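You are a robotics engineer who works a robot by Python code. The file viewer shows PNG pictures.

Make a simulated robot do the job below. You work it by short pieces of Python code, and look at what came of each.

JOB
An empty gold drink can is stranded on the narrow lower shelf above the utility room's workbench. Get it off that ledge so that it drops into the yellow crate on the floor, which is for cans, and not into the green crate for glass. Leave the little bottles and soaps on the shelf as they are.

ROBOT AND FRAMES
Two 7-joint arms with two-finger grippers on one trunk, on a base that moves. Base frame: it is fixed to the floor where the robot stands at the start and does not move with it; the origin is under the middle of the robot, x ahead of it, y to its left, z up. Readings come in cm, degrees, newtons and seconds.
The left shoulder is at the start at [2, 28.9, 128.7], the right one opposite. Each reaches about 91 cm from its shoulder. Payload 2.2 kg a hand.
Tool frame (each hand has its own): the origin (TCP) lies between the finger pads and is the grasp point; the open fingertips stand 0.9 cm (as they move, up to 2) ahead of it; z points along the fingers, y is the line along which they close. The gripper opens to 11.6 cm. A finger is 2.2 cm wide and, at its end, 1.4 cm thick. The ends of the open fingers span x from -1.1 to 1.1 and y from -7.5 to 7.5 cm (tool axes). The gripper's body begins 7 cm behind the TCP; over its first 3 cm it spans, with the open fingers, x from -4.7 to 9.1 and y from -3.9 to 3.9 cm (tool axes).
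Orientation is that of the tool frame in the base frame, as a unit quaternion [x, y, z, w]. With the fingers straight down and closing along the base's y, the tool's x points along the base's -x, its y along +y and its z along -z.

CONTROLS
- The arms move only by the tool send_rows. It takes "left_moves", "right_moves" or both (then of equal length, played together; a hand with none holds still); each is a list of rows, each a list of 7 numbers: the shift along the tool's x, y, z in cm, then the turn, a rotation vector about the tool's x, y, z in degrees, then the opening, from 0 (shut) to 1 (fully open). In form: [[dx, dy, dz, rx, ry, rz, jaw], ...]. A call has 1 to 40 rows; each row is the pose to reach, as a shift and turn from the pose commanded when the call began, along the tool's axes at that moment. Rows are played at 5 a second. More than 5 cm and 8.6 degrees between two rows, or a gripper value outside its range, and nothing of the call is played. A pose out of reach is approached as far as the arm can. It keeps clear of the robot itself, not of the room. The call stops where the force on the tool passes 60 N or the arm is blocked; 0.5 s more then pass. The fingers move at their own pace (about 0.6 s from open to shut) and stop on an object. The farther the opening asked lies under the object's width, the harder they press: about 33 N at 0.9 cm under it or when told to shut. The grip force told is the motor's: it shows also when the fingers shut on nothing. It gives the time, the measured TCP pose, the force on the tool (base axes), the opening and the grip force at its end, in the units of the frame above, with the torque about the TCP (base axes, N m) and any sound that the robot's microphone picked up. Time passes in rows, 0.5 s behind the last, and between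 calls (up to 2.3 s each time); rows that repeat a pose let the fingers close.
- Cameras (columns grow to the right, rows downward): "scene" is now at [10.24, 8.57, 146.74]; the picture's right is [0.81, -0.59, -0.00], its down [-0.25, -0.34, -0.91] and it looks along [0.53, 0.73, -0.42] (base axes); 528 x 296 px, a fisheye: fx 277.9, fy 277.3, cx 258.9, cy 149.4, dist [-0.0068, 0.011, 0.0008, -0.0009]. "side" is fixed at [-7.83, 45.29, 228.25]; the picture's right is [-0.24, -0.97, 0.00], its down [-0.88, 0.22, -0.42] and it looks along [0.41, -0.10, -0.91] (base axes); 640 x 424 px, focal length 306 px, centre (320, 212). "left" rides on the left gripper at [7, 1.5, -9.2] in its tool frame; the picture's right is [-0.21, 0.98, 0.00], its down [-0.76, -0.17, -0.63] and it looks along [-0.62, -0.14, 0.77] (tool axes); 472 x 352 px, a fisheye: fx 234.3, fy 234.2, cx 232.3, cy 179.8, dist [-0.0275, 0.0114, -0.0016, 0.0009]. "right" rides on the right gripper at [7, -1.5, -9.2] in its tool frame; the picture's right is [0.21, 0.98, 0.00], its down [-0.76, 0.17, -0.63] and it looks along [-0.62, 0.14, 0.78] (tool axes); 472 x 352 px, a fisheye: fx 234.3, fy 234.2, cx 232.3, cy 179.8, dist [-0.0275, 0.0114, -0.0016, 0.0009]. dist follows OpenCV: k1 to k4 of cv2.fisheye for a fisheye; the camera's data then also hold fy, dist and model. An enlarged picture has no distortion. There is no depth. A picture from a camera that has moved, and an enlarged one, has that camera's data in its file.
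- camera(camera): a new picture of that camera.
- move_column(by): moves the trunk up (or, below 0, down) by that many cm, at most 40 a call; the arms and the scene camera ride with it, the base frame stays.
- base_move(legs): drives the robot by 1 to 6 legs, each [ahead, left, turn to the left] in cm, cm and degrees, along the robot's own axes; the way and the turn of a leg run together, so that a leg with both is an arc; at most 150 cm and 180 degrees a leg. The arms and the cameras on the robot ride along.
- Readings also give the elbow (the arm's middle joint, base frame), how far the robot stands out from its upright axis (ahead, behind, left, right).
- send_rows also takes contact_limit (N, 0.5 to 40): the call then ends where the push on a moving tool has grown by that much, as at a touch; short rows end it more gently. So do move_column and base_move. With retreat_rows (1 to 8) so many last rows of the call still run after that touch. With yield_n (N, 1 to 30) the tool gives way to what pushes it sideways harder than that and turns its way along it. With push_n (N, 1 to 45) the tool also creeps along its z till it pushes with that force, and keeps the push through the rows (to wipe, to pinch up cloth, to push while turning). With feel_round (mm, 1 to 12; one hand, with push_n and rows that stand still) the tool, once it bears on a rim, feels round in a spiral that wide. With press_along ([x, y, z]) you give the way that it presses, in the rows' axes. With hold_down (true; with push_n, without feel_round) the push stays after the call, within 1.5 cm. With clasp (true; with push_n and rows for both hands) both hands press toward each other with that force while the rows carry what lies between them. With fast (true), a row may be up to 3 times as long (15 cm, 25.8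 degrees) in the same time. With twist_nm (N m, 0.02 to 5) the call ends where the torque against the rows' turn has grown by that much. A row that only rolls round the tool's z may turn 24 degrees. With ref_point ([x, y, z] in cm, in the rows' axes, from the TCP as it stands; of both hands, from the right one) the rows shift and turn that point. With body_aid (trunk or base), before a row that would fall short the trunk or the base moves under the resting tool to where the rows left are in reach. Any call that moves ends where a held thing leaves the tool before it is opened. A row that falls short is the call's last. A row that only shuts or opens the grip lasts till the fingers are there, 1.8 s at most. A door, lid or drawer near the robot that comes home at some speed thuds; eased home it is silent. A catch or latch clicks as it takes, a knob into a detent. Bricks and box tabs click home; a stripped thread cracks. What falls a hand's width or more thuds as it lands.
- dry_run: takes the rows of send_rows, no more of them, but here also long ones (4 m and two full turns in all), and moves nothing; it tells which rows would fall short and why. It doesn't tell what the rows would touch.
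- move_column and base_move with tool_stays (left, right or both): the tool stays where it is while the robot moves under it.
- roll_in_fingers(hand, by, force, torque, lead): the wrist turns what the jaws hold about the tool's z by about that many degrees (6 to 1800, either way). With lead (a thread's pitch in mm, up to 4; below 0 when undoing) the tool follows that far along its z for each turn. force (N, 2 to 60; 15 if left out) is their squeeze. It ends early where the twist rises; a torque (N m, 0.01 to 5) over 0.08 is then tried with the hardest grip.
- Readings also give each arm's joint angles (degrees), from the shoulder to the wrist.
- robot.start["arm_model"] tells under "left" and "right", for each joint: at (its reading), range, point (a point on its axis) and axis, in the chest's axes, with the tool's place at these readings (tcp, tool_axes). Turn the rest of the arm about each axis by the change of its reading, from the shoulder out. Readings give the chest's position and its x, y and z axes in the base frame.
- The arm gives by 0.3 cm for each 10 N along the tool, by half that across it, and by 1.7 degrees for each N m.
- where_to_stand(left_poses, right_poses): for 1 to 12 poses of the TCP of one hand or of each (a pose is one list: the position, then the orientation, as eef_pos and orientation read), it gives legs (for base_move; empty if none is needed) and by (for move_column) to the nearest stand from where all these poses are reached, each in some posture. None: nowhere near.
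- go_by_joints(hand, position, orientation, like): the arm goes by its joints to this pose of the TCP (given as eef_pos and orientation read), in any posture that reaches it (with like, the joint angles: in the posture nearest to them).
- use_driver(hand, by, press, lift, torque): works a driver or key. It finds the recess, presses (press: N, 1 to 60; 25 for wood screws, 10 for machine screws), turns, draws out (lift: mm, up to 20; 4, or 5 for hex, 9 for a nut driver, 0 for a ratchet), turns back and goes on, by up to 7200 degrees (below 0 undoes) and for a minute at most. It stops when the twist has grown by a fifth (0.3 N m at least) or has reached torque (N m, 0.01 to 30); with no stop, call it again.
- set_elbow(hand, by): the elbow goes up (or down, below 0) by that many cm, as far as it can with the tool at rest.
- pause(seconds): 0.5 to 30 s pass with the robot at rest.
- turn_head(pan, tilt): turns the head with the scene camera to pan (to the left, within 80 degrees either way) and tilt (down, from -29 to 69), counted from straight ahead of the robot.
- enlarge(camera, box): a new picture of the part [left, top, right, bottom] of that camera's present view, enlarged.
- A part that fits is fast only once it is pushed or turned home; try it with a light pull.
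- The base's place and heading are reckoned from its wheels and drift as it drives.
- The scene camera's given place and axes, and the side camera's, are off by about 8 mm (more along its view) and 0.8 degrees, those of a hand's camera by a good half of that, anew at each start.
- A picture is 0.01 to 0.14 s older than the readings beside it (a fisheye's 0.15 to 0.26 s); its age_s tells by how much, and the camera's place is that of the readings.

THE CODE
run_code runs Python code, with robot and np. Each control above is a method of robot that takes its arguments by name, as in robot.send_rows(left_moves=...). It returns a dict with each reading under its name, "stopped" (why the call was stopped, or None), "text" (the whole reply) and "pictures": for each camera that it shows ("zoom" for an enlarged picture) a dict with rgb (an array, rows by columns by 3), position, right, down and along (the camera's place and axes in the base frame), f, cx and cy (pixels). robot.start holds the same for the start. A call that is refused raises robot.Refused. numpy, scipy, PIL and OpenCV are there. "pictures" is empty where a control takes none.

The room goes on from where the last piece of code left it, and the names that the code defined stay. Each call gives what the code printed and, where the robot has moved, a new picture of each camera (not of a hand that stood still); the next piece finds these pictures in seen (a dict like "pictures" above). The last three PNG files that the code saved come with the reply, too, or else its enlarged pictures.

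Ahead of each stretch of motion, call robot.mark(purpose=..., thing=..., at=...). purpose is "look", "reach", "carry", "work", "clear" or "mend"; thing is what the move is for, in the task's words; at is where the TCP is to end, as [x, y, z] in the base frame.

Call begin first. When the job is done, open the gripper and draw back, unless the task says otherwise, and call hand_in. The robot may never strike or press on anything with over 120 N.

Request:
begin()

```text
The code runs in /workdir/runs/start0.
t: 0.0
left_eef_pos: [37.76, 54.64, 157.69]
left_orientation: [0.0, 1.0, 0.0, 0.0]
left_wrist_force: [-0.3, -0.9, -0.1]
left_torque: [0.0, -0.01, 0.01]
left_gripper_width: 11.44
left_grasp_force: 0.0
left_joint angles: [158.5, 2.9, -57.0, 49.2, 18.1, -115.0, -47.6]
left_elbow: [16.94, 33.66, 161.55]
right_eef_pos: [32.96, 1.25, 157.73]
right_orientation: [0.0, 1.0, 0.0, 0.0]
right_wrist_force: [0.5, -0.6, 0.0]
right_torque: [-0.04, 0.02, 0.02]
right_gripper_width: 11.43
right_grasp_force: 0.0
right_joint angles: [162.9, -5.8, 58.9, 52.3, -12.7, -113.2, 53.2]
right_elbow: [14.38, -22.58, 162.62]
trunk travel left (down, up): [-43.0, 6.0]
robot x, y, heading: [0.29, -0.05, 0.1]
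stands out: [43.2, 27.5, 62.2, 34.8]
chest position: [0.28, 0.28, 128.56]
chest axes: [[1.0, 0.0, -0.0028], [0.0, 1.0, -0.0025], [0.0028, 0.0025, 1.0]]
head pan, tilt: [53.8, 24.8]
at 0 s; pictures: scene, right, left, side
```

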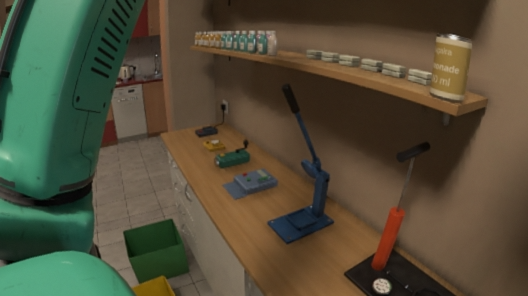

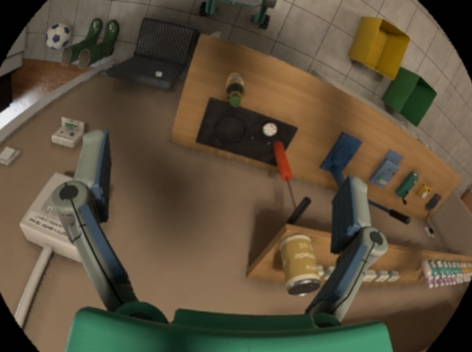

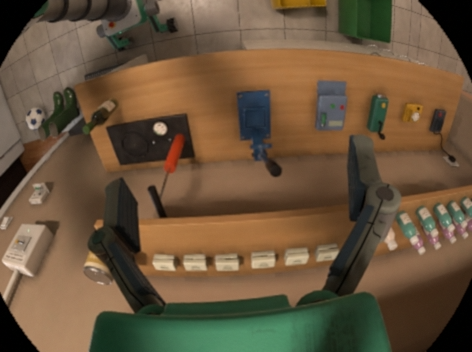

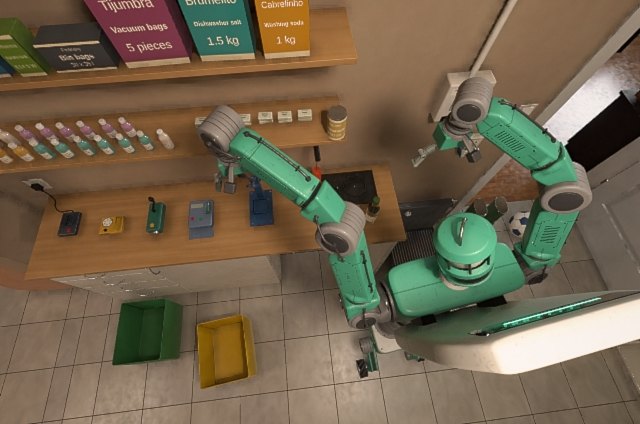

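```python
from PIL import Image
import cv2
S=robot.start
print(S.keys())
for k,p in S['pictures'].items():
    print(k,{a:(b if a!='rgb' else b.shape) for a,b in p.items()})
print(S['arm_model'])
def save(p,name,s=2):
    im=Image.fromarray(p['rgb']); im=im.resize((im.width*s,im.height*s),Image.LANCZOS); im.save(name)
save(S['pictures']['side'],'side.png',2)
save(S['pictures']['scene'],'scene.png',3)
save(S['pictures']['right'],'right.png',3)
```

```text
dict_keys(['stopped', 'text', 't', 'left_eef_pos', 'left_orientation', 'left_wrist_force', 'left_torque', 'left_gripper_width', 'left_grasp_force', 'left_joint angles', 'left_elbow', 'right_eef_pos', 'right_orientation', 'right_wrist_force', 'right_torque', 'right_gripper_width', 'right_grasp_force', 'right_joint angles', 'right_elbow', 'trunk travel left (down, up)', 'robot x, y, heading', 'stands out', 'chest position', 'chest axes', 'head pan, tilt', 'pictures', 'arm_model'])
scene {'position': array([ 10.24,   8.57, 146.74]), 'right': array([ 8.072e-01, -5.903e-01, -8.000e-04]), 'down': array([-0.2499, -0.3406, -0.9064]), 'along': array([ 0.5347,  0.7318, -0.4225]), 'f': 277.9, 'cx': 258.9, 'cy': 149.4, 'fy': 277.3, 'dist': array([-0.0068,  0.011 ,  0.0008, -0.0009]), 'model': 'fisheye', 'age_s': 0.186, 'rgb': (296, 528, 3)}
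right {'position': array([ 25.89,  -0.32, 167.  ]), 'right': array([-0.2144,  0.9767, -0.    ]), 'down': array([0.7575, 0.1663, 0.6312]), 'along': array([ 0.6165,  0.1354, -0.7756]), 'f': 234.3, 'cx': 232.3, 'cy': 179.8, 'fy': 234.2, 'dist': array([-0.0275,  0.0114, -0.0016,  0.0009]), 'model': 'fisheye', 'age_s': 0.195, 'rgb': (352, 472, 3)}
left {'position': array([ 30.84,  56.28, 166.73]), 'right': array([2.149e-01, 9.767e-01, 8.000e-04]), 'down': array([ 0.7561, -0.1668,  0.6329]), 'along': array([ 0.6182, -0.1354, -0.7742]), 'f': 234.3, 'cx': 232.3, 'cy': 179.8, 'fy': 234.2, 'dist': array([-0.0275,  0.0114, -0.0016,  0.0009]), 'model': 'fisheye', 'age_s': 0.199, 'rgb': (352, 472, 3)}
side {'position': array([ -7.83,  45.29, 228.25]), 'right': array([-0.2373, -0.9714,  0.    ]), 'down': array([-0.8808,  0.2152, -0.4218]), 'along': array([ 0.4097, -0.1001, -0.9067]), 'f': 305.7, 'cx': 320.0, 'cy': 212.0, 'age_s': 0.096, 'rgb': (424, 640, 3)}
{'left': {'at': [158.51, 2.95, -57.03, 49.17, 18.14, -115.04, -47.56], 'range': [[-66.0, 170.0], [-23.0, 147.0], [-147.0, 147.0], [2.0, 144.0], [-164.0, 164.0], [-115.0, 115.0], [-172.0, 172.0]], 'point': [[1.64, 21.24, 0.16], [1.64, 28.54, 0.18], [5.61, 29.07, 10.34], [16.4, 32.95, 33.31], [22.81, 38.52, 40.61], [36.73, 53.75, 50.43], [36.76, 53.77, 44.93]], 'axis': [[0.0, -1.0, -0.0025], [-0.9315, -0.0009, 0.3638], [-0.3633, -0.0491, -0.9304], [-0.7916, 0.5428, 0.2805], [-0.6092, -0.6665, -0.4296], [0.7379, -0.6749, 0.0007], [-0.0052, -0.0047, 1.0]], 'slides': [False, False, False, False, False, False, False], 'tcp': [36.84, 53.84, 29.66], 'tool_axes': [[-1.0, 0.0001, -0.0052], [0.0001, 1.0, 0.0047], [0.0052, 0.0047, -1.0]]}, 'right': {'at': [162.92, -5.77, 58.87, 52.34, -12.72, -113.16, 53.22], 'range': [[-66.0, 170.0], [-23.0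, 147.0], [-147.0, 147.0], [2.0, 144.0], [-164.0, 164.0], [-115.0, 115.0], [-172.0, 172.0]], 'point': [[1.64, -21.88, 0.05], [1.64, -29.18, 0.04], [4.8, -28.11, 10.43], [13.65, -22.94, 33.97], [19.37, -16.43, 41.06], [31.9, 0.36, 50.18], [31.93, 0.38, 44.68]], 'axis': [[0.0, -1.0, -0.0025], [0.9567, 0.0007, -0.291], [0.2895, 0.0981, 0.9521], [-0.8341, 0.5138, 0.2007], [0.5486, 0.7347, 0.3991], [0.8009, -0.5988, 0.0013], [0.0049, 0.0043, -1.0]], 'slides': [False, False, False, False, False, False, False], 'tcp': [32.0, 0.45, 29.42], 'tool_axes': [[-1.0, 0.0, -0.0049], [0.0, 1.0, 0.0043], [0.0049, 0.0043, -1.0]]}}
at 0 s; pictures: side.png, scene.png, right.png
```

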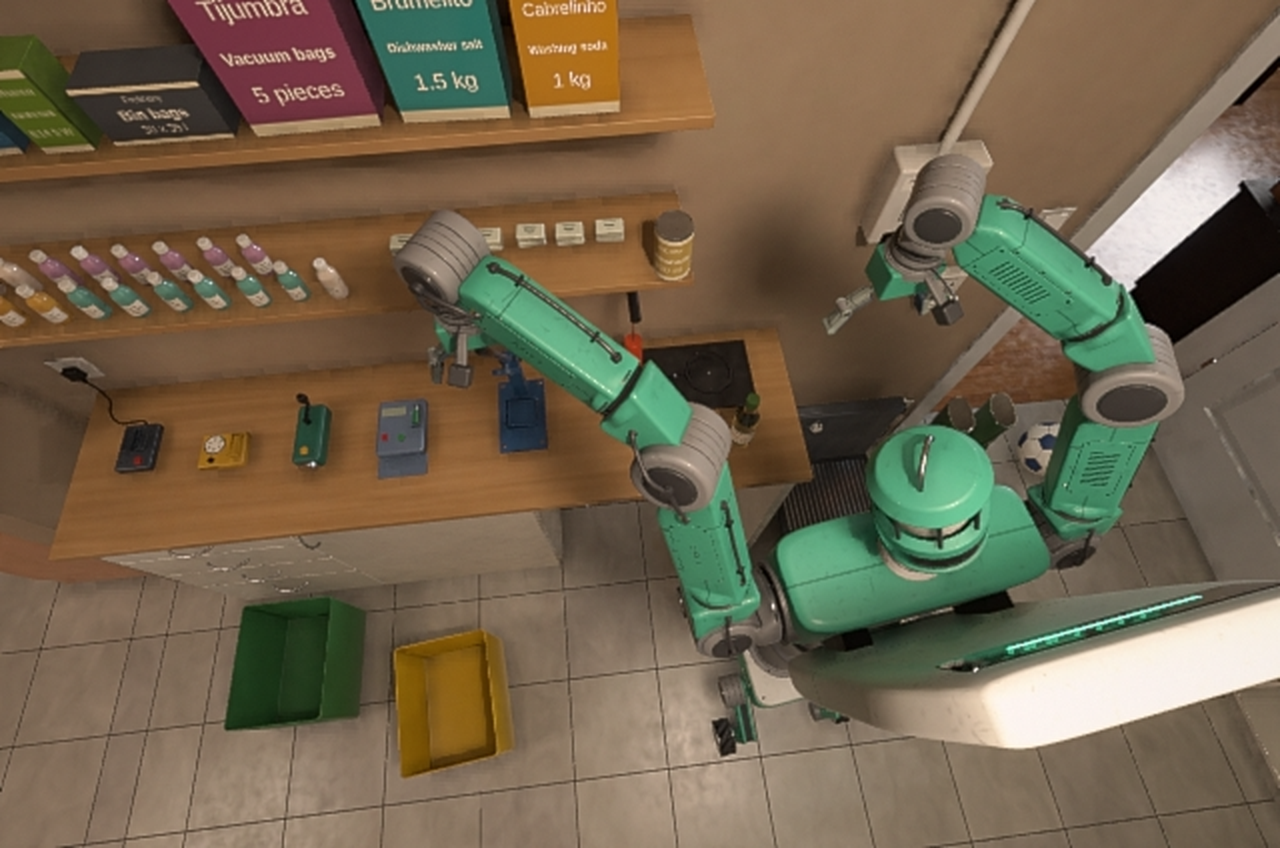

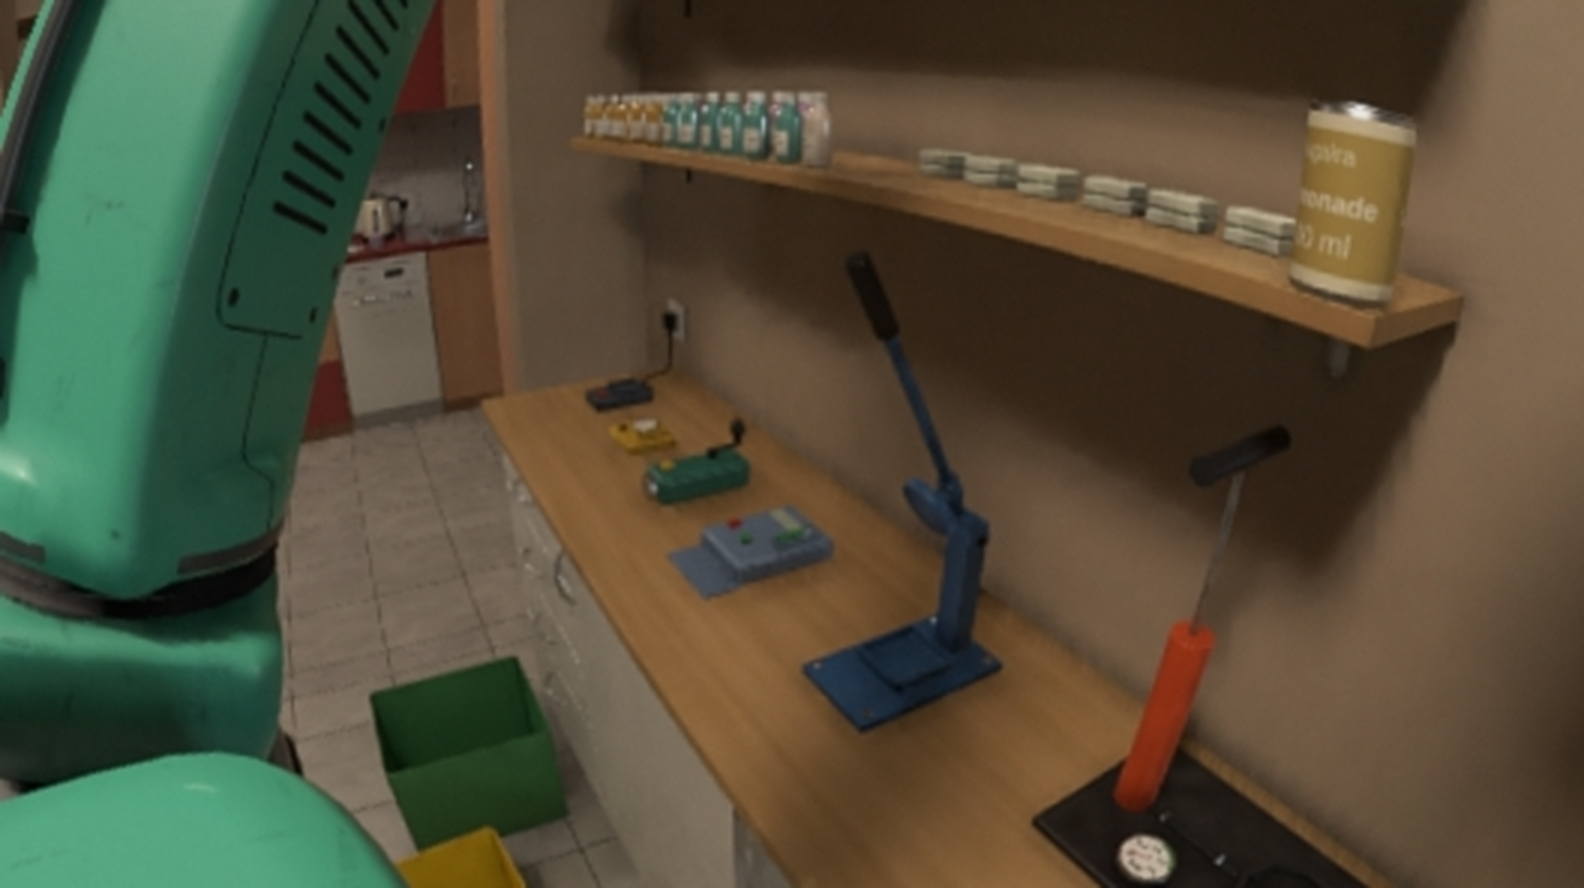

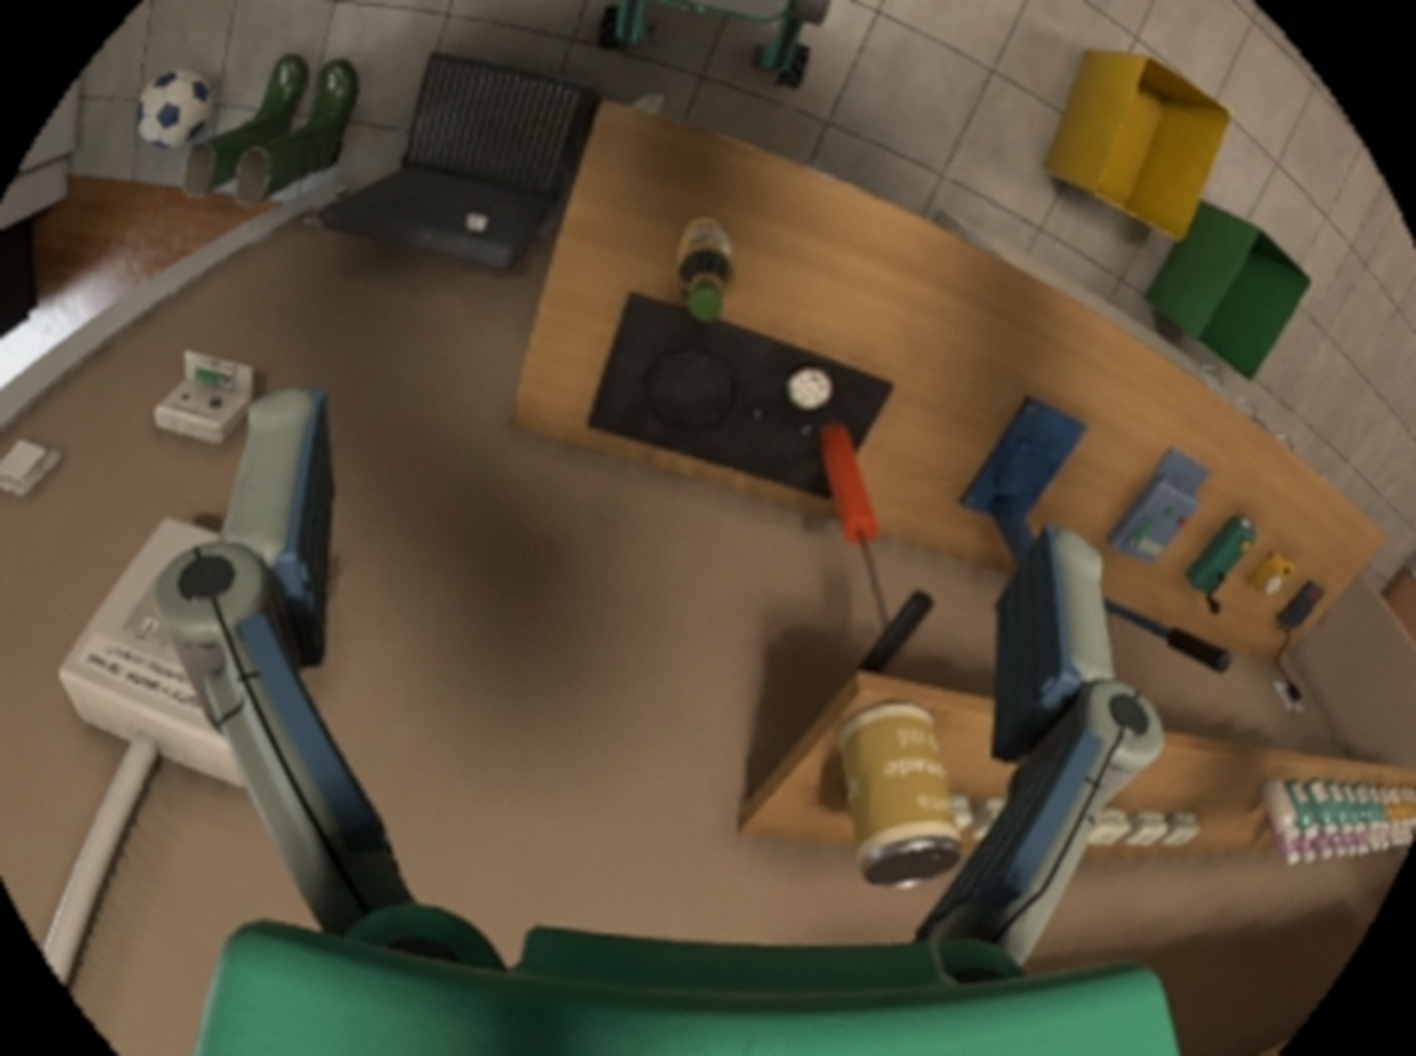

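```python
def ray(p,u,v):
    fx=p['f']; fy=p.get('fy',fx)
    x=(u-p['cx'])/fx; y=(v-p['cy'])/fy
    if p.get('model')=='fisheye':
        rd=np.hypot(x,y); k=p['dist']; th=rd
        for _ in range(20):
            f=th*(1+k[0]*th**2+k[1]*th**4+k[2]*th**6+k[3]*th**8)-rd
            df=1+3*k[0]*th**2+5*k[1]*th**4+7*k[2]*th**6+9*k[3]*th**8
            th-=f/df
        d=np.array([np.sin(th)*x/rd,np.sin(th)*y/rd,np.cos(th)])
    else:
        d=np.array([x,y,1.]); d/=np.linalg.norm(d)
    return np.array(p['position'],float), d[0]*np.array(p['right'])+d[1]*np.array(p['down'])+d[2]*np.array(p['along'])
def proj(p,X):
    X=np.array(X,float)-p['position']
    c=np.array([X@p['right'],X@p['down'],X@p['along']])
    fx=p['f']; fy=p.get('fy',fx)
    if p.get('model')=='fisheye':
        r=np.hypot(c[0],c[1]); th=np.arctan2(r,c[2]); k=p['dist']
        rd=th*(1+k[0]*th**2+k[1]*th**4+k[2]*th**6+k[3]*th**8)
        return np.array([p['cx']+fx*rd*c[0]/r,p['cy']+fy*rd*c[1]/r])
    return np.array([p['cx']+fx*c[0]/c[2],p['cy']+fy*c[1]/c[2]])
def tri(*rays):
    A=np.zeros((3,3));b=np.zeros(3)
    for o,d in rays:
        M=np.eye(3)-np.outer(d,d);A+=M;b+=M@o
    X=np.linalg.solve(A,b)
    return X,[round(float(np.linalg.norm(np.cross(X-o,d))),2) for o,d in rays]
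def onz(r,z):
    o,d=r; return o+d*(z-o[2])/d[2]
P=S['pictures']
Z={}
for n,c,b in [('a','scene',[405,20,505,120]),('b','right',[245,215,335,305]),('c','side',[305,90,365,150])]:
    r=robot.enlarge(camera=c,box=b); Z[n]=r['pictures']['zoom']; print(n,{a:(b if a!='rgb' else b.shape) for a,b in Z[n].items()})
```

```text
a {'position': array([ 10.24,   8.57, 146.74]), 'right': array([ 8.072e-01, -5.903e-01, -8.000e-04]), 'down': array([-0.2499, -0.3406, -0.9064]), 'along': array([ 0.5347,  0.7318, -0.4225]), 'f': 672.2, 'cx': -392.2, 'cy': 545.6, 'age_s': 0.186, 'rgb': (528, 528, 3)}
b {'position': array([ 25.89,  -0.32, 167.  ]), 'right': array([-0.2144,  0.9767, -0.    ]), 'down': array([0.7575, 0.1663, 0.6312]), 'along': array([ 0.6165,  0.1354, -0.7756]), 'f': 947.2, 'cx': -42.4, 'cy': -144.0, 'age_s': 0.195, 'rgb': (472, 472, 3)}
c {'position': array([ -7.83,  45.29, 228.25]), 'right': array([-0.2373, -0.9714,  0.    ]), 'down': array([-0.8808,  0.2152, -0.4218]), 'along': array([ 0.4097, -0.1001, -0.9067]), 'f': 2160.6, 'cx': 214.0, 'cy': 862.1, 'age_s': 0.096, 'rgb': (424, 640, 3)}
at 0 s; pictures: 002_zoom.png, 003_zoom.png, 004_zoom.png
```

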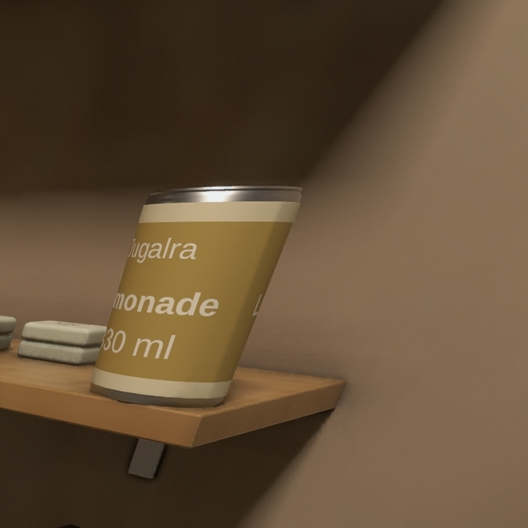

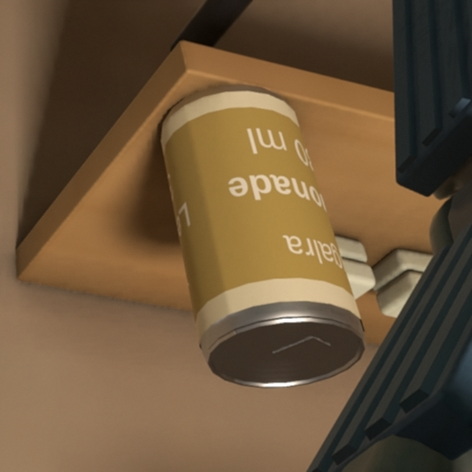

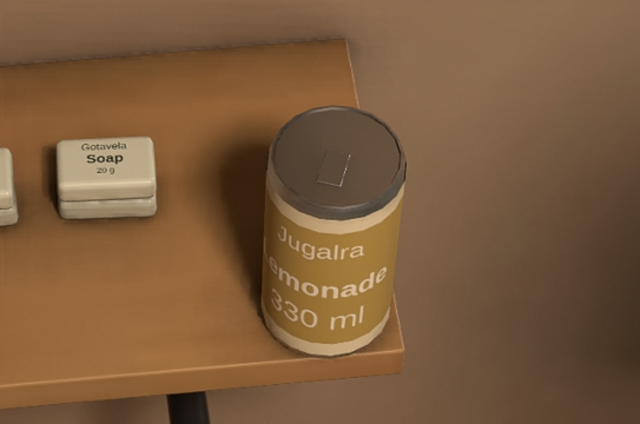

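```python
np.set_printoptions(precision=2,suppress=True)
a,b,c=Z['a'],Z['b'],Z['c']
print('shelf front corner top',tri(ray(a,199,417),ray(b,186,69),ray(c,403,349)))
print('shelf front corner bot',tri(ray(a,191,446),ray(b,180,41),ray(c,404,373)))
print('shelf back corner top',tri(ray(a,346,380),ray(b,17,279),ray(c,346,39)))
print('can top',tri(ray(a,225,189),ray(b,286,352),ray(c,337,157)))
print('can top ab',tri(ray(a,225,189),ray(b,286,352)))
print('can top bc',tri(ray(b,286,352),ray(c,337,157)))
sd=P['side'];rt=P['right'];sc=P['scene'];lf=P['left']
print('bench front right',tri(ray(sd,812/2,480/2),ray(rt,603/3,102/3)))
print('bench back right',tri(ray(sd,777/2,329/2),ray(rt,514/3,424/3)))
print('bench front left',tri(ray(sd,50/2,557/2),ray(rt,1384/3,538/3),ray(sc,483/3,402/3)))
print('upper shelf corner', [onz(ray(sd,714/2,117/2),z) for z in (160,165,170,175)],[onz(ray(sd,692/2,15/2),z) for z in (160,165,170,175)])
print('pump handle',tri(ray(sd,633/2,305/2),ray(rt,897/3,632/3),ray(sc,1240/3,455/3)))
print('lever top',tri(ray(rt,1222/3,660/3),ray(sc,858/3,260/3),ray(lf,277,172)))
for n,c_,b_ in [('d','side',[95,280,275,400]),('e','right',[335,0,445,135]),('f','scene',[100,196,220,296])]:
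    r=robot.enlarge(camera=c_,box=b_); Z[n]=r['pictures']['zoom']
```

```text
shelf front corner top (array([ 59.8 ,  18.84, 137.33]), [0.41, 0.38, 0.26])
shelf front corner bot (array([ 59.53,  18.71, 135.73]), [0.36, 0.43, 0.28])
shelf back corner top (array([ 81.42,  16.06, 137.4 ]), [0.6, 0.54, 0.28])
can top (array([ 62.85,  22.11, 149.06]), [0.34, 0.43, 0.24])
can top ab (array([ 64.12,  22.64, 148.9 ]), [0.11, 0.11])
can top bc (array([ 62.7 ,  21.93, 149.28]), [0.29, 0.29])
bench front right (array([32.69, -9.81, 81.46]), [0.27, 0.27])
bench back right (array([ 76.61, -14.8 ,  84.59]), [0.17, 0.17])
bench front left (array([ 55.05, 172.43,  84.68]), [1.34, 0.9, 2.22])
upper shelf corner [array([ 73.03,  13.3 , 160.  ]), array([ 67.1 ,  15.64, 165.  ]), array([ 61.18,  17.99, 170.  ]), array([ 55.26,  20.33, 175.  ])] [array([ 99.13,   9.59, 160.  ]), array([ 91.29,  12.21, 165.  ]), array([ 83.46,  14.82, 170.  ]), array([ 75.62,  17.44, 175.  ])]
pump handle (array([ 67.35,  28.39, 122.87]), [0.48, 0.51, 0.15])
lever top (array([ 56.87,  59.26, 132.73]), [0.11, 1.08, 0.98])
at 0 s; pictures: 005_zoom.png, 006_zoom.png, 007_zoom.png
```

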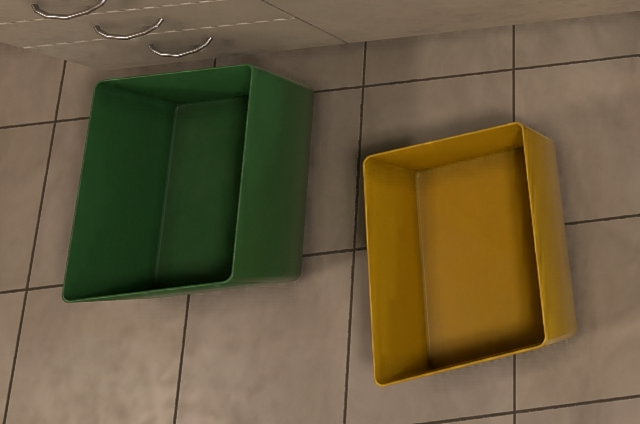

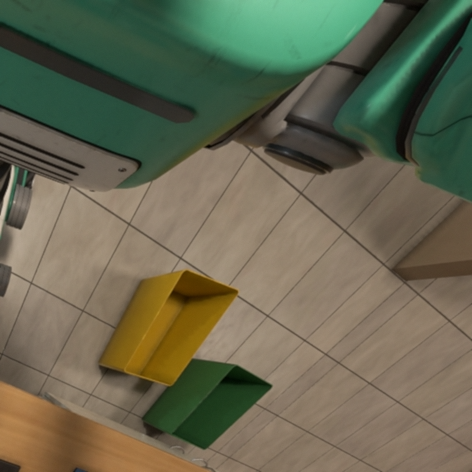

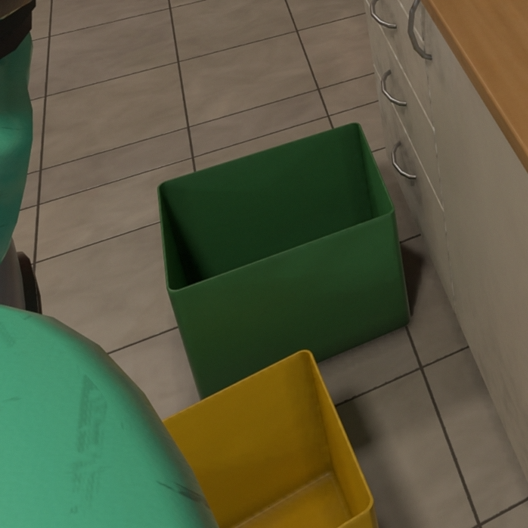

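```python
d,e,f=Z['d'],Z['e'],Z['f']
print('Y far-left',tri(ray(d,364,158),ray(e,171,386),ray(f,307,350)))
print('Y far-right',tri(ray(d,521,123),ray(e,124,370),ray(f,372,503)))
print('Y near-right',tri(ray(d,545,345),ray(e,186,269)))
print('Y near-left',tri(ray(d,378,386),ray(e,238,291)))
print('Y floor',onz(ray(d,577,335),0),onz(ray(d,554,141),0),onz(ray(d,417,172),0))
print('G far-left',tri(ray(d,97,83),ray(e,204,449),ray(f,358,123)))
print('G far-right',tri(ray(d,251,65),ray(f,394,209)))
print('G near-right',tri(ray(d,232,281),ray(e,237,365),ray(f,170,291)))
print('G near-left',tri(ray(d,63,301),ray(e,272,386),ray(f,159,185)))
print('cabinet floor',onz(ray(sd,562/2,565/2),0),onz(ray(sd,380/2,585/2),0))
print('wheel',onz(ray(sd,725/2,738/2),4),onz(ray(sd,733/2,690/2),8))
print('wheels front', onz(ray(rt,790/3,68/3),4), onz(ray(rt,612/3,28/3),4))
for n,c_,b_ in [('g','side',[300,220,560,400]),('h','side',[150,0,450,200]),('i','right',[100,0,380,110])]:
    r=robot.enlarge(camera=c_,box=b_); Z[n]=r['pictures']['zoom']
```

```text
Y far-left (array([ 24.95, 115.18,  26.53]), [1.4, 0.58, 1.94])
Y far-right (array([24.33, 87.46, 26.84]), [1.27, 0.15, 1.39])
Y near-right (array([-10.33,  87.68,  29.2 ]), [0.43, 0.43])
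Y near-left (array([ -9.85, 114.9 ,  27.82]), [0.54, 0.54])
Y floor [-10.06  88.13   0.  ] [25.08 87.32  0.  ] [ 25.74 114.5    0.  ]
G far-left (array([ 49.31, 161.56,  25.76]), [1.58, 0.43, 2.0])
G far-right (array([ 45.58, 133.68,  27.13]), [1.57, 1.57])
G near-right (array([ 10.49, 137.28,  28.38]), [1.26, 0.82, 1.97])
G near-left (array([ 13.85, 165.24,  26.89]), [1.66, 0.61, 2.27])
cabinet floor [46.02 61.99  0.  ] [ 54.67 128.19   0.  ]
wheel [-22.93  20.41   4.  ] [-9.77 14.13  8.  ]
wheels front [21.74 19.54  4.  ] [ 20.74 -20.15   4.  ]
at 0 s; pictures: 008_zoom.png, 009_zoom.png, 010_zoom.png
```

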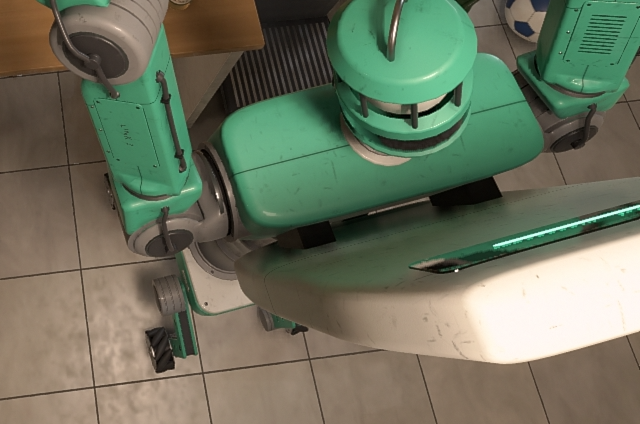

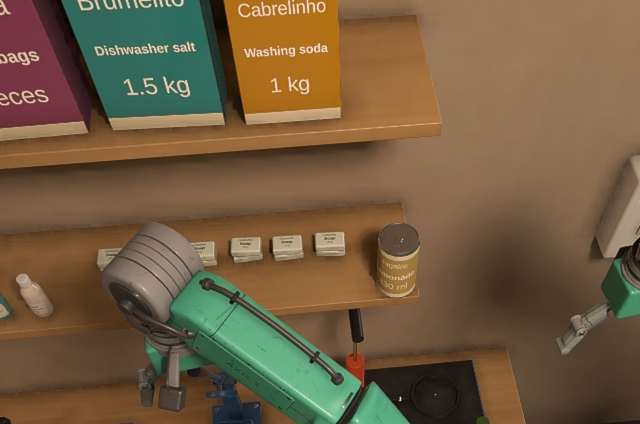

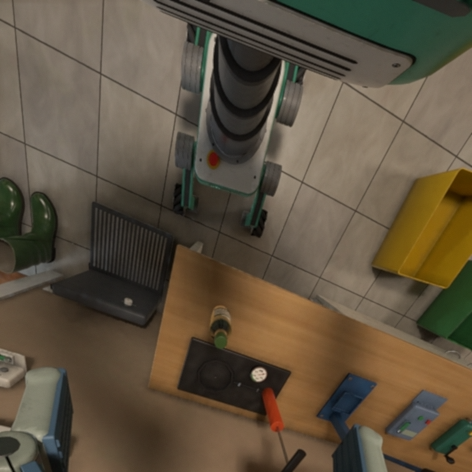

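```python
from scipy.spatial.transform import Rotation as Rot, Slerp, RotationSpline
from scipy.interpolate import CubicSpline, PchipInterpolator
print('soap',onz(ray(c,107,168),139.8),onz(ray(c,157,200),139.8))
print('bottle top',tri(ray(sd,752/2,401/2),ray(rt,706/3,303/3)))
def ori(head,pitch):
    h,p=np.radians([head,pitch])
    z=np.array([np.cos(h)*np.cos(p),np.sin(h)*np.cos(p),-np.sin(p)])
    y=np.array([-np.sin(h),np.cos(h),0]); x=np.cross(y,z)
    return Rot.from_matrix(np.c_[x,y,z])
def rows_from(p0,R0,poses):
    out=[]
    for p,R,j in poses:
        out.append([*map(float,R0.inv().apply(np.array(p)-p0)),*map(float,np.degrees((R0.inv()*R).as_rotvec())),float(j)])
    return out
def path(way,step=3.5,ang=6.0,n=None):
    # way: rows [x,y,z,head,pitch,jaw]; smooth curve through them, eased at both ends
    W=np.array(way,float)
    seg=[max(np.linalg.norm(W[i+1,:3]-W[i,:3])/step,np.degrees((ori(*W[i,3:5]).inv()*ori(*W[i+1,3:5])).magnitude())/ang,0.3) for i in range(len(W)-1)]
    t=np.r_[0,np.cumsum(seg)]; sp=PchipInterpolator(t,W)
    n=n or int(np.ceil(t[-1]))+2
    v=np.minimum(1,np.minimum(np.arange(1,n+1),np.arange(n,0,-1))/3.0); s=np.cumsum(v)/v.sum()*t[-1]
    return [(w[:3],ori(w[3],w[4]),float(np.clip(w[5],0,1))) for w in sp(s)]
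def maxstep(rows):
    A=np.vstack([np.zeros(7),rows])
    return max(np.linalg.norm(np.diff(A[:,:3],axis=0),axis=1)), max(np.degrees((Rot.from_rotvec(np.radians(A[i,3:6])).inv()*Rot.from_rotvec(np.radians(A[i+1,3:6]))).magnitude()) for i in range(len(rows)))
can=np.array([63.2,22.2,144.0])
p0=np.array(S['left_eef_pos']);R0=Rot.from_quat(S['left_orientation'])
for pit in (10,20,30):
    pre=can-11*ori(-7,pit).apply([0,0,1])
    ps=path([[*p0,0,90,1],[*pre,-7,pit,1],[*can,-7,pit,1]])
    rows=rows_from(p0,R0,ps)
    r=robot.dry_run(left_moves=rows); print(pit,pre,len(rows),maxstep(rows),r['text'])
print(r.keys())
for hd,pit,z in [(60,80,26),(80,60,32),(0,90,26)]:
    print(robot.where_to_stand(left_poses=[[7.4,101.3,z,*ori(hd,pit).as_quat()]])['text'])
```

```text
soap [ 72.96  31.4  139.8 ] [ 70.2   29.31 139.8 ]
bottle top (array([ 47.84,   5.39, 104.06]), [0.01, 0.01])
10 [ 52.45  23.52 145.91] 19 (np.float64(3.7063333135303185), np.float64(9.72898786378723)) left hand would fall short: row 5, 6, 7, 8, 9, 10, 11, 12, 13, 14, 15, 16, 17, 18, 19 (row 5: the arm would meet the robot's body; short by 3.4 cm and 9.0 degrees; another posture of the arm reaches the last pose; with body_aid the robot looks for a place from which the rows are in reach)
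20 [ 52.94  23.46 147.76] 17 (np.float64(4.085142310118098), np.float64(9.704255107609821)) left hand would fall short: row 4, 5, 6, 7, 8, 9, 10, 11, 12, 13, 14, 15, 16, 17 (row 4: the arm would meet the robot's body; short by 0.7 cm and 2.0 degrees; another posture of the arm reaches the last pose; with body_aid the robot looks for a place from which the rows are in reach)
30 [ 53.74  23.36 149.5 ] 16 (np.float64(4.504253854293116), np.float64(9.02669471298384)) left hand would fall short: row 5, 6, 7, 8, 9, 10, 11, 12, 13, 14, 15, 16 (row 5: the arm would meet the robot's body; short by 4.3 cm and 8.0 degrees; another posture of the arm reaches the last pose; with body_aid the robot looks for a place from which the rows are in reach)
dict_keys(['stopped', 'text', 'left hand would fall short', 'pictures'])
legs: [[0.0, 37.5, 0.0]]
by: -40.0
legs: [[0.0, 22.5, 0.0]]
by: -40.0
legs: [[0.0, 37.5, 0.0]]
by: -40.0
at 0 s; pictures: scene, side
```

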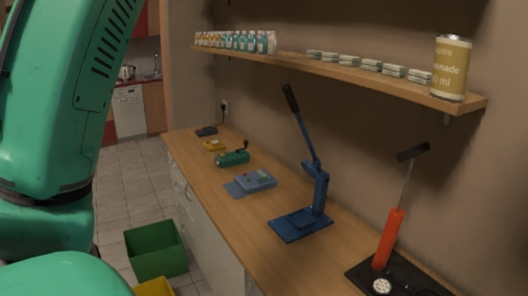

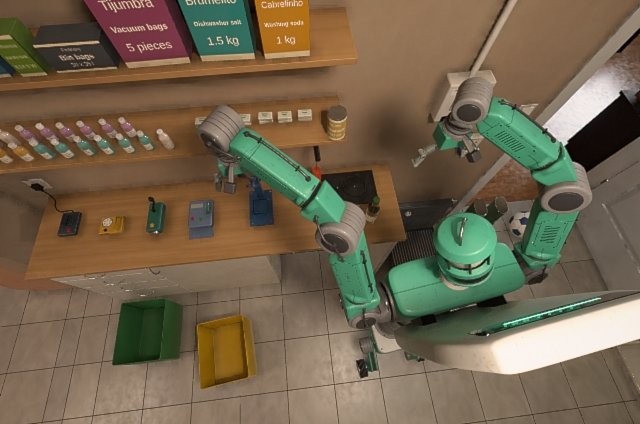

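```python
from scipy.optimize import least_squares
AM=S['arm_model']
CH=(np.array(S['chest position']),np.array(S['chest axes']).T)
def fk(hand,q,ch=None):
    ch=ch or CH
    m=AM[hand];R=np.eye(3);t=np.zeros(3);pts=[]
    for i in range(7):
        p=np.array(m['point'][i]);ax=np.array(m['axis'][i]);ax=ax/np.linalg.norm(ax)
        pts.append(R@p+t)
        Ri=Rot.from_rotvec(ax*np.radians(q[i]-m['at'][i])).as_matrix()
        t=t+R@(p-Ri@p);R=R@Ri
    tcp=R@np.array(m['tcp'])+t;Rt=R@np.array(m['tool_axes']).T
    return ch[0]+ch[1]@tcp,Rot.from_matrix(ch[1]@Rt),[ch[0]+ch[1]@p for p in pts]
qL=np.array(S['left_joint angles']);qR=np.array(S['right_joint angles'])
print(fk('left',qL)[0],fk('left',qL)[1].as_quat(),fk('left',qL)[2][3],fk('right',qR)[0])
def ik(hand,p,R,q0,w=0.002,ch=None):
    rg=np.array(AM[hand]['range'])
    def res(q):
        a,b,_=fk(hand,q,ch)
        return np.r_[a-p,30*(b.inv()*R).as_rotvec(),w*(q-q0)]
    s=least_squares(res,np.clip(q0,rg[:,0]+.01,rg[:,1]-.01),bounds=(rg[:,0],rg[:,1]))
    return s.x,np.linalg.norm(s.fun[:6])
rng=np.random.default_rng(0)
rg=np.array(AM['left']['range'])
for hd,pit in [(-7,25),(-20,25)]:
    sols=[]
    for k in range(30):
        q,e_=ik('left',can,ori(hd,pit),rng.uniform(rg[:,0],rg[:,1])*0.7)
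        if e_<0.1: sols.append(q)
    sols.sort(key=lambda q:q[2])
    print(hd,pit)
    for q in sols: print(np.round(q),fk('left',q)[2][3])
```

```text
[ 37.22  54.17 157.98] [0. 1. 0. 0.] [ 16.78  33.28 161.74] [ 32.35   0.83 157.89]
-7 25
[ -66.  137.  -83.  102. -120.  -70.   57.] [ 28.03  51.36 140.72]
[166. -23. -15. 102. -83.  25. 100.] [ 13.03  15.32 160.74]
[166. -23. -15. 102. -83.  25. 100.] [ 13.03  15.32 160.74]
[168.  -0.   7. 102. -10.  -1.   9.] [ 12.77  28.43 163.55]
[168.   0.   7. 102. -21.  -1.  20.] [ 12.79  28.54 163.55]
[167.   1.   8. 102. -56.  -2.  54.] [ 12.87  29.17 163.52]
[167.   3.   9. 102. -72.  -3.  68.] [ 12.98  29.99 163.47]
[164.  16.  22. 102. -93. -18.  79.] [ 14.7   37.49 161.78]
[ 159.   24.   32.  102.   82.   28. -104.] [ 16.5   42.12 159.41]
[ 156.   28.   38.  102.   79.   33. -106.] [ 17.71  44.41 157.69]
[ 148.   35.   51.  102.   74.   44. -110.] [ 20.21  47.89 153.9 ]
[ 145.   37.   55.  102. -107.  -46.   69.] [ 20.91  48.61 152.81]
[ 145.   37.   55.  102. -107.  -47.   69.] [ 21.04  48.74 152.6 ]
[ 143.   38.   58.  102.   72.   48. -111.] [ 21.46  49.13 151.92]
[ 139.   40.   63.  102. -110.  -52.   67.] [ 22.48  49.93 150.27]
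[ 127.   43.   80.  102. -115.  -61.   62.] [ 25.25  51.26 145.62]
[ 122.   43.   87.  102.   63.   65. -120.] [ 26.37  51.46 143.65]
[ 117.   43.   93.  102.   61.   68. -122.] [ 27.35  51.46 141.93]
[ 114.   43.   97.  102.   60.   70. -123.] [ 27.99  51.37 140.79]
[ 110.   42.  103.  102. -122.  -74.   55.] [ 28.97  51.1  139.01]
[ 108.   42.  106.  102.   57.   75. -126.] [ 29.32  50.96 138.35]
[ 105.   41.  110.  102. -125.  -77.   53.] [ 30.    50.62 137.12]
[ 101.   40.  115.  102.   53.   79. -129.] [ 30.73  50.16 135.73]
[  98.   39.  119.  102.   51.   82. -131.] [ 31.42  49.6  134.41]
[  95.   38.  123.  102. -131.  -84.   47.] [ 32.1   48.94 133.1 ]
[  81.   26.  146.  102.   36.   96. -146.] [ 35.49  43.   126.03]
-20 25
[ -25.  147. -143.  100.  -85.  -22.   50.] [ 17.46  47.08 156.23]
[ -45.  135. -112.  100. -100.  -43.   48.] [ 22.35  52.59 147.44]
[ -51.  133. -103.  100. -103.  -48.   46.] [ 23.61  53.16 145.15]
[166.  -6.  -5. 100. -93.  24.  89.] [ 13.55  25.49 163.14]
[166.  -5.  -4. 100. -93.  23.  89.] [ 13.52  26.06 163.2 ]
[166.   9.   9. 100.  58.  -8. -74.] [ 13.78  34.32 162.78]
[165.  12.  11. 100.  43.  -6. -60.] [ 13.97  35.75 162.45]
[165.  13.  13. 100.  31.  -5. -50.] [ 14.08  36.44 162.27]
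[165.  15.  14. 100.  12.  -5. -32.] [ 14.23  37.31 162.  ]
[164.  17.  16. 100. -17.  -5.  -5.] [ 14.45  38.46 161.6 ]
[164.  17.  16. 100. -19.  -5.  -3.] [ 14.47  38.56 161.57]
[164.  18.  18. 100. -34.  -6.  11.] [ 14.63  39.27 161.28]
[164.  18.  18. 100. -37.  -6.  14.] [ 14.67  39.42 161.22]
[156.  32.  35. 100. -84. -20.  49.] [ 17.1   46.39 156.87]
[ 141.   43.   59.  100.   83.   38. -131.] [ 21.06  51.71 149.76]
[ 125.   47.   82.  100. -105.  -51.   45.] [ 24.37  53.36 143.8 ]
[ 125.   47.   82.  100. -105.  -51.   45.] [ 24.41  53.37 143.71]
[ 123.   47.   84.  100. -105.  -52.   45.] [ 24.67  53.41 143.25]
[ 117.   47.   93.  100.   72.   56. -137.] [ 25.94  53.46 140.94]
[ 112.   47.  100.  100.   70.   60. -138.] [ 26.92  53.31 139.17]
at 0 s; pictures: none, as the robot has not moved
```

```python
for hd,pit in [(-20,35),(-35,35),(-45,30),(-35,45)]:
    pre=can-11*ori(hd,pit).apply([0,0,1])
    for name,mid in [('direct',[]),('fwd',[[48,46,152,hd*0.4,62,1]]),('down',[[42,48,148,hd*0.4,70,1]])]:
        ps=path([[*p0,0,90,1],*mid,[*pre,hd,pit,1],[*can,hd,pit,1]],ang=5)
        rows=rows_from(p0,R0,ps)
        r=robot.dry_run(left_moves=rows); print(hd,pit,name,pre,len(rows),np.round(maxstep(rows),1),r['text'][:260])
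```

```text
-20 35 direct [ 54.73  25.28 150.31] 17 [3.6 8.1] left hand would fall short: row 6, 7, 8, 9, 10, 11, 12, 13, 14, 15, 16, 17 (row 6: the arm would meet the robot's body; short by 1.8 cm and 4.0 degrees; another posture of the arm reaches the last pose; with body_aid the robot looks for a place from which the 
-20 35 fwd [ 54.73  25.28 150.31] 18 [4. 6.] left hand would fall short: row 11, 12, 13, 14, 15, 16, 17, 18 (row 11: the arm would meet the robot's body; short by 3.3 cm and 5.0 degrees; another posture of the arm reaches the last pose; with body_aid the robot looks for a place from which the rows are in
-20 35 down [ 54.73  25.28 150.31] 17 [4.1 6.5] left hand would fall short: row 9, 10, 11, 12, 13, 14, 15, 16, 17 (row 9: the arm would meet the robot's body; short by 3.8 cm and 6.0 degrees; another posture of the arm reaches the last pose; with body_aid the robot looks for a place from which the rows are 
-35 35 direct [ 55.82  27.37 150.31] 19 [3.5 7.9] every row is in reach
-35 35 fwd [ 55.82  27.37 150.31] 19 [3.6 6.3] every row is in reach
-35 35 down [ 55.82  27.37 150.31] 19 [3.6 6.3] every row is in reach
-45 30 direct [ 56.46  28.94 149.5 ] 20 [3.6 8.5] every row is in reach
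-45 30 fwd [ 56.46  28.94 149.5 ] 21 [3.5 6.3] every row is in reach
-45 30 down [ 56.46  28.94 149.5 ] 21 [3.6 6.3] every row is in reach
-35 45 direct [ 56.83  26.66 151.78] 17 [3.6 7.9] every row is in reach
-35 45 fwd [ 56.83  26.66 151.78] 18 [3.9 5.7] every row is in reach
-35 45 down [ 56.83  26.66 151.78] 18 [3.9 5.6] every row is in reach
at 0 s; pictures: scene, side
```

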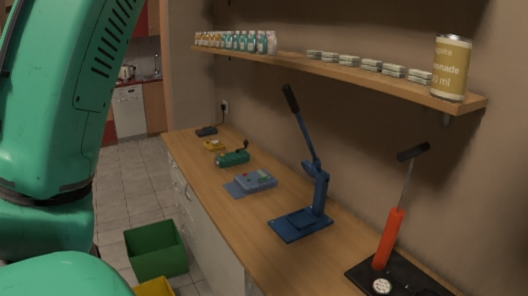

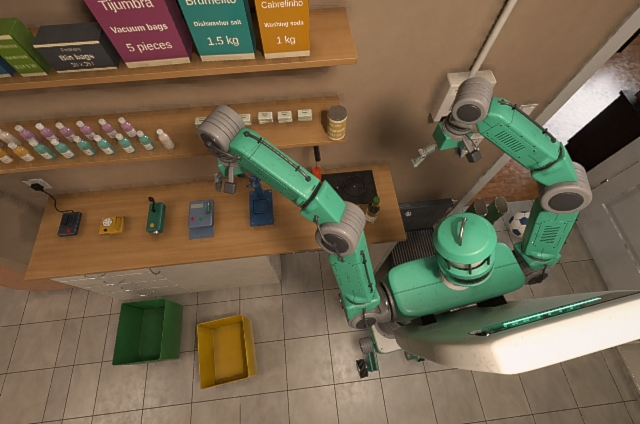

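```python
hd,pit=-35,38
pre=can-11*ori(hd,pit).apply([0,0,1])
reach=[[*p0,0,90,1],[46,44,154,hd*0.45,63,1],[*pre,hd,pit,1]]
carry=[[*can,hd,pit,.55],[can[0]-1.5,can[1]+1,can[2]+2.5,hd,pit,.55],[52,31,147.5,-28,42,.55],[42,48,140,-5,55,.55],[30,64,118,25,68,.55],[16,71,92,50,72,.55],[7.4,71.3,68,65,72,.55]]
ps=path(reach,n=8)+[(can,ori(hd,pit),1)]+path(carry,n=31)
rows=rows_from(p0,R0,ps)
print(robot.dry_run(left_moves=rows)['text'])
q=qL.copy()
for p,R,j in ps:
    q,e_=ik('left',p,R,q,w=0.01); pts=fk('left',q)[2]
    print(np.round(p),np.round(q),'elbow',np.round(pts[3]),'wrist',np.round(pts[5]),round(e_,2))
```

```text
every row is in reach
[ 39.  54. 157.] [ 159.    2.  -56.   52.   20. -111.  -48.] elbow [ 17.  33. 162.] wrist [ 37.  54. 178.] 0.0
[ 41.  51. 156.] [ 162.   -2.  -53.   60.   24. -103.  -49.] elbow [ 15.  30. 163.] wrist [ 37.  52. 177.] 0.01
[ 43.  48. 155.] [165.  -6. -49.  70.  31. -93. -52.] elbow [ 13.  27. 163.] wrist [ 37.  49. 175.] 0.01
[ 46.  43. 154.] [168.  -9. -44.  78.  38. -84. -56.] elbow [ 12.  26. 164.] wrist [ 37.  46. 172.] 0.01
[ 50.  39. 153.] [170. -10. -38.  84.  46. -76. -61.] elbow [ 11.  24. 164.] wrist [ 38.  43. 169.] 0.01
[ 53.  33. 152.] [170. -11. -32.  88.  55. -69. -68.] elbow [ 11.  23. 164.] wrist [ 40.  40. 167.] 0.01
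[ 55.  29. 151.] [170. -11. -27.  89.  61. -65. -72.] elbow [ 11.  23. 164.] wrist [ 42.  38. 165.] 0.0
[ 56.  27. 151.] [169. -11. -25.  89.  64. -63. -74.] elbow [ 12.  23. 163.] wrist [ 43.  37. 164.] 0.0
[ 63.  22. 144.] [159. -13. -20.  86.  70. -54. -76.] elbow [ 18.  22. 161.] wrist [ 50.  32. 157.] 0.0
[ 63.  23. 145.] [160. -13. -21.  85.  69. -56. -75.] elbow [ 17.  22. 161.] wrist [ 49.  32. 158.] 0.0
[ 61.  24. 147.] [162. -12. -22.  87.  68. -57. -75.] elbow [ 16.  22. 162.] wrist [ 48.  33. 159.] 0.0
[ 58.  26. 147.] [167. -12. -23.  92.  66. -59. -76.] elbow [ 13.  22. 163.] wrist [ 44.  35. 160.] 0.0
[ 54.  29. 147.] [170. -15. -29.  97.  66. -62. -76.] elbow [ 11.  21. 163.] wrist [ 40.  37. 161.] 0.0
[ 51.  32. 147.] [170. -19. -37. 101.  68. -67. -78.] elbow [ 10.  19. 163.] wrist [ 38.  39. 162.] 0.01
[ 49.  35. 147.] [170. -20. -42. 103.  66. -69. -78.] elbow [ 10.  19. 163.] wrist [ 35.  41. 161.] 0.0
[ 47.  39. 145.] [170. -19. -45. 106.  63. -68. -78.] elbow [ 10.  19. 163.] wrist [ 34.  43. 161.] 0.0
[ 45.  43. 143.] [169. -18. -49. 108.  60. -66. -78.] elbow [ 11.  20. 163.] wrist [ 32.  46. 160.] 0.0
[ 43.  46. 141.] [167. -17. -52. 110.  58. -64. -77.] elbow [ 12.  20. 163.] wrist [ 31.  48. 158.] 0.0
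[ 41.  49. 139.] [166. -16. -55. 112.  56. -62. -77.] elbow [ 12.  21. 163.] wrist [ 30.  50. 157.] 0.0
[ 40.  52. 137.] [164. -14. -58. 114.  55. -60. -78.] elbow [ 13.  22. 163.] wrist [ 29.  51. 155.] 0.0
[ 38.  54. 134.] [162. -12. -60. 116.  55. -57. -78.] elbow [ 14.  24. 163.] wrist [ 28.  53. 152.] 0.0
[ 36.  57. 131.] [160.  -9. -62. 118.  56. -53. -79.] elbow [ 16.  26. 162.] wrist [ 27.  55. 149.] 0.0
[ 35.  59. 128.] [158.  -5. -63. 119.  57. -49. -80.] elbow [ 17.  28. 162.] wrist [ 26.  57. 146.] 0.0
[ 33.  61. 124.] [156.  -1. -63. 121.  59. -45. -82.] elbow [ 18.  31. 161.] wrist [ 25.  58. 143.] 0.0
[ 31.  63. 121.] [154.   3. -64. 122.  62. -40. -84.] elbow [ 19.  34. 161.] wrist [ 24.  60. 140.] 0.0
[ 30.  64. 117.] [153.   8. -63. 123.  65. -35. -87.] elbow [ 19.  37. 160.] wrist [ 23.  61. 136.] 0.0
[ 28.  66. 114.] [153.  14. -63. 124.  70. -30. -91.] elbow [ 19.  40. 159.] wrist [ 21.  62. 133.] 0.01
[ 26.  67. 110.] [153.  20. -62. 124.  75. -25. -96.] elbow [ 18.  44. 158.] wrist [ 20.  63. 130.] 0.01
[ 24.  68. 107.] [ 154.   27.  -62.  123.   82.  -20. -104.] elbow [ 17.  48. 156.] wrist [ 18.  64. 126.] 0.02
[ 22.  69. 103.] [ 152.   33.  -62.  122.   94.  -19. -115.] elbow [ 17.  51. 153.] wrist [ 16.  65. 123.] 0.03
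[20. 70. 99.] [ 145.   38.  -61.  121.  106.  -22. -124.] elbow [ 19.  53. 150.] wrist [ 15.  66. 119.] 0.02
[18. 71. 96.] [ 139.   42.  -59.  119.  114.  -26. -130.] elbow [ 20.  55. 147.] wrist [ 13.  66. 115.] 0.01
[16. 71. 92.] [ 132.   46.  -56.  117.  122.  -29. -134.] elbow [ 20.  57. 143.] wrist [ 12.  66. 112.] 0.01
[14. 71. 88.] [ 125.   51.  -51.  114.  129.  -31. -138.] elbow [ 20.  59. 139.] wrist [ 10.  66. 108.] 0.01
[13. 71. 84.] [ 118.   56.  -45.  110.  134.  -31. -141.] elbow [ 19.  60. 136.] wrist [  9.  66. 104.] 0.01
[11. 71. 80.] [ 110.   61.  -37.  106.  139.  -31. -144.] elbow [ 18.  62. 132.] wrist [  8.  66. 100.] 0.01
[10. 71. 76.] [  99.   65.  -26.  101.  143.  -31. -147.] elbow [ 16.  62. 128.] wrist [ 7. 66. 96.] 0.01
[ 9. 71. 72.] [  84.   67.  -11.   95.  144.  -31. -146.] elbow [ 15.  63. 124.] wrist [ 6. 66. 92.] 0.01
[ 8. 71. 69.] [  72.   65.   -3.   90.  145.  -31. -142.] elbow [ 15.  62. 121.] wrist [ 5. 66. 89.] 0.01
[ 7. 71. 68.] [  67.   64.    1.   87.  145.  -32. -140.] elbow [ 15.  62. 120.] wrist [ 5. 65. 88.] 0.0
at 0 s; pictures: scene, side
```

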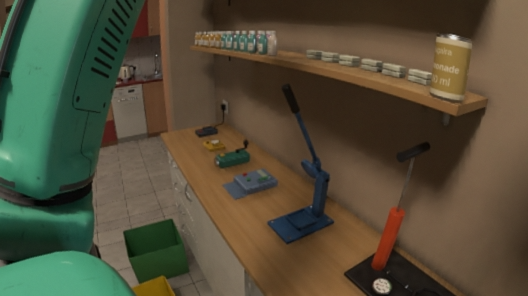

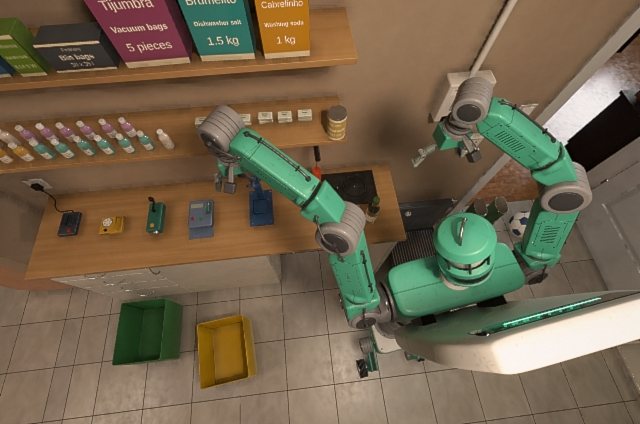

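```python
ps=path(reach,ang=5.5)
rows=rows_from(p0,R0,ps); print(len(rows),maxstep(rows))
t=robot.dry_run(left_moves=rows_from(p0,R0,ps+[(can,ori(hd,pit),1)]))['text']; print(t)
if t.startswith('every'):
    robot.mark(purpose='reach',thing='gold drink can',at=[float(v) for v in can])
    r=robot.send_rows(left_moves=rows); print(r['text'])
```

```text
14 (np.float64(3.5832021428014804), np.float64(5.256697280585858))
every row is in reach
t: 4.1
left_eef_pos: [55.9, 27.06, 150.99]
left_orientation: [0.269, 0.858, -0.132, 0.418]
left_wrist_force: [0.0, 0.3, 0.6]
left_torque: [0.0, 0.0, 0.0]
left_gripper_width: 11.44
left_grasp_force: 0.1
left_joint angles: [169.5, -12.5, -26.5, 90.1, 65.5, -64.8, -74.5]
left_elbow: [11.53, 22.43, 163.28]
right_eef_pos: [32.93, 1.25, 157.71]
right_orientation: [0.0, 1.0, -0.001, -0.001]
right_wrist_force: [0.9, -0.2, -0.7]
right_torque: [0.03, 0.0, 0.0]
right_gripper_width: 11.43
right_grasp_force: 0.0
right_joint angles: [162.8, -6.1, 58.9, 52.0, -12.7, -113.3, 53.3]
right_elbow: [14.29, -22.46, 162.48]
left joints allow a turn about the tool's z of: [90.0, -130.0]
trunk travel left (down, up): [-43.0, 6.0]
robot x, y, heading: [0.29, -0.05, 0.1]
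stands out: [61.2, 27.4, 43.1, 35.0]
chest position: [0.33, 0.16, 128.62]
chest axes: [[1.0, 0.0, -0.0028], [0.0, 1.0, -0.0011], [0.0028, 0.0011, 1.0]]
head pan, tilt: [53.8, 24.8]
at 4 s; pictures: scene, left, side
```

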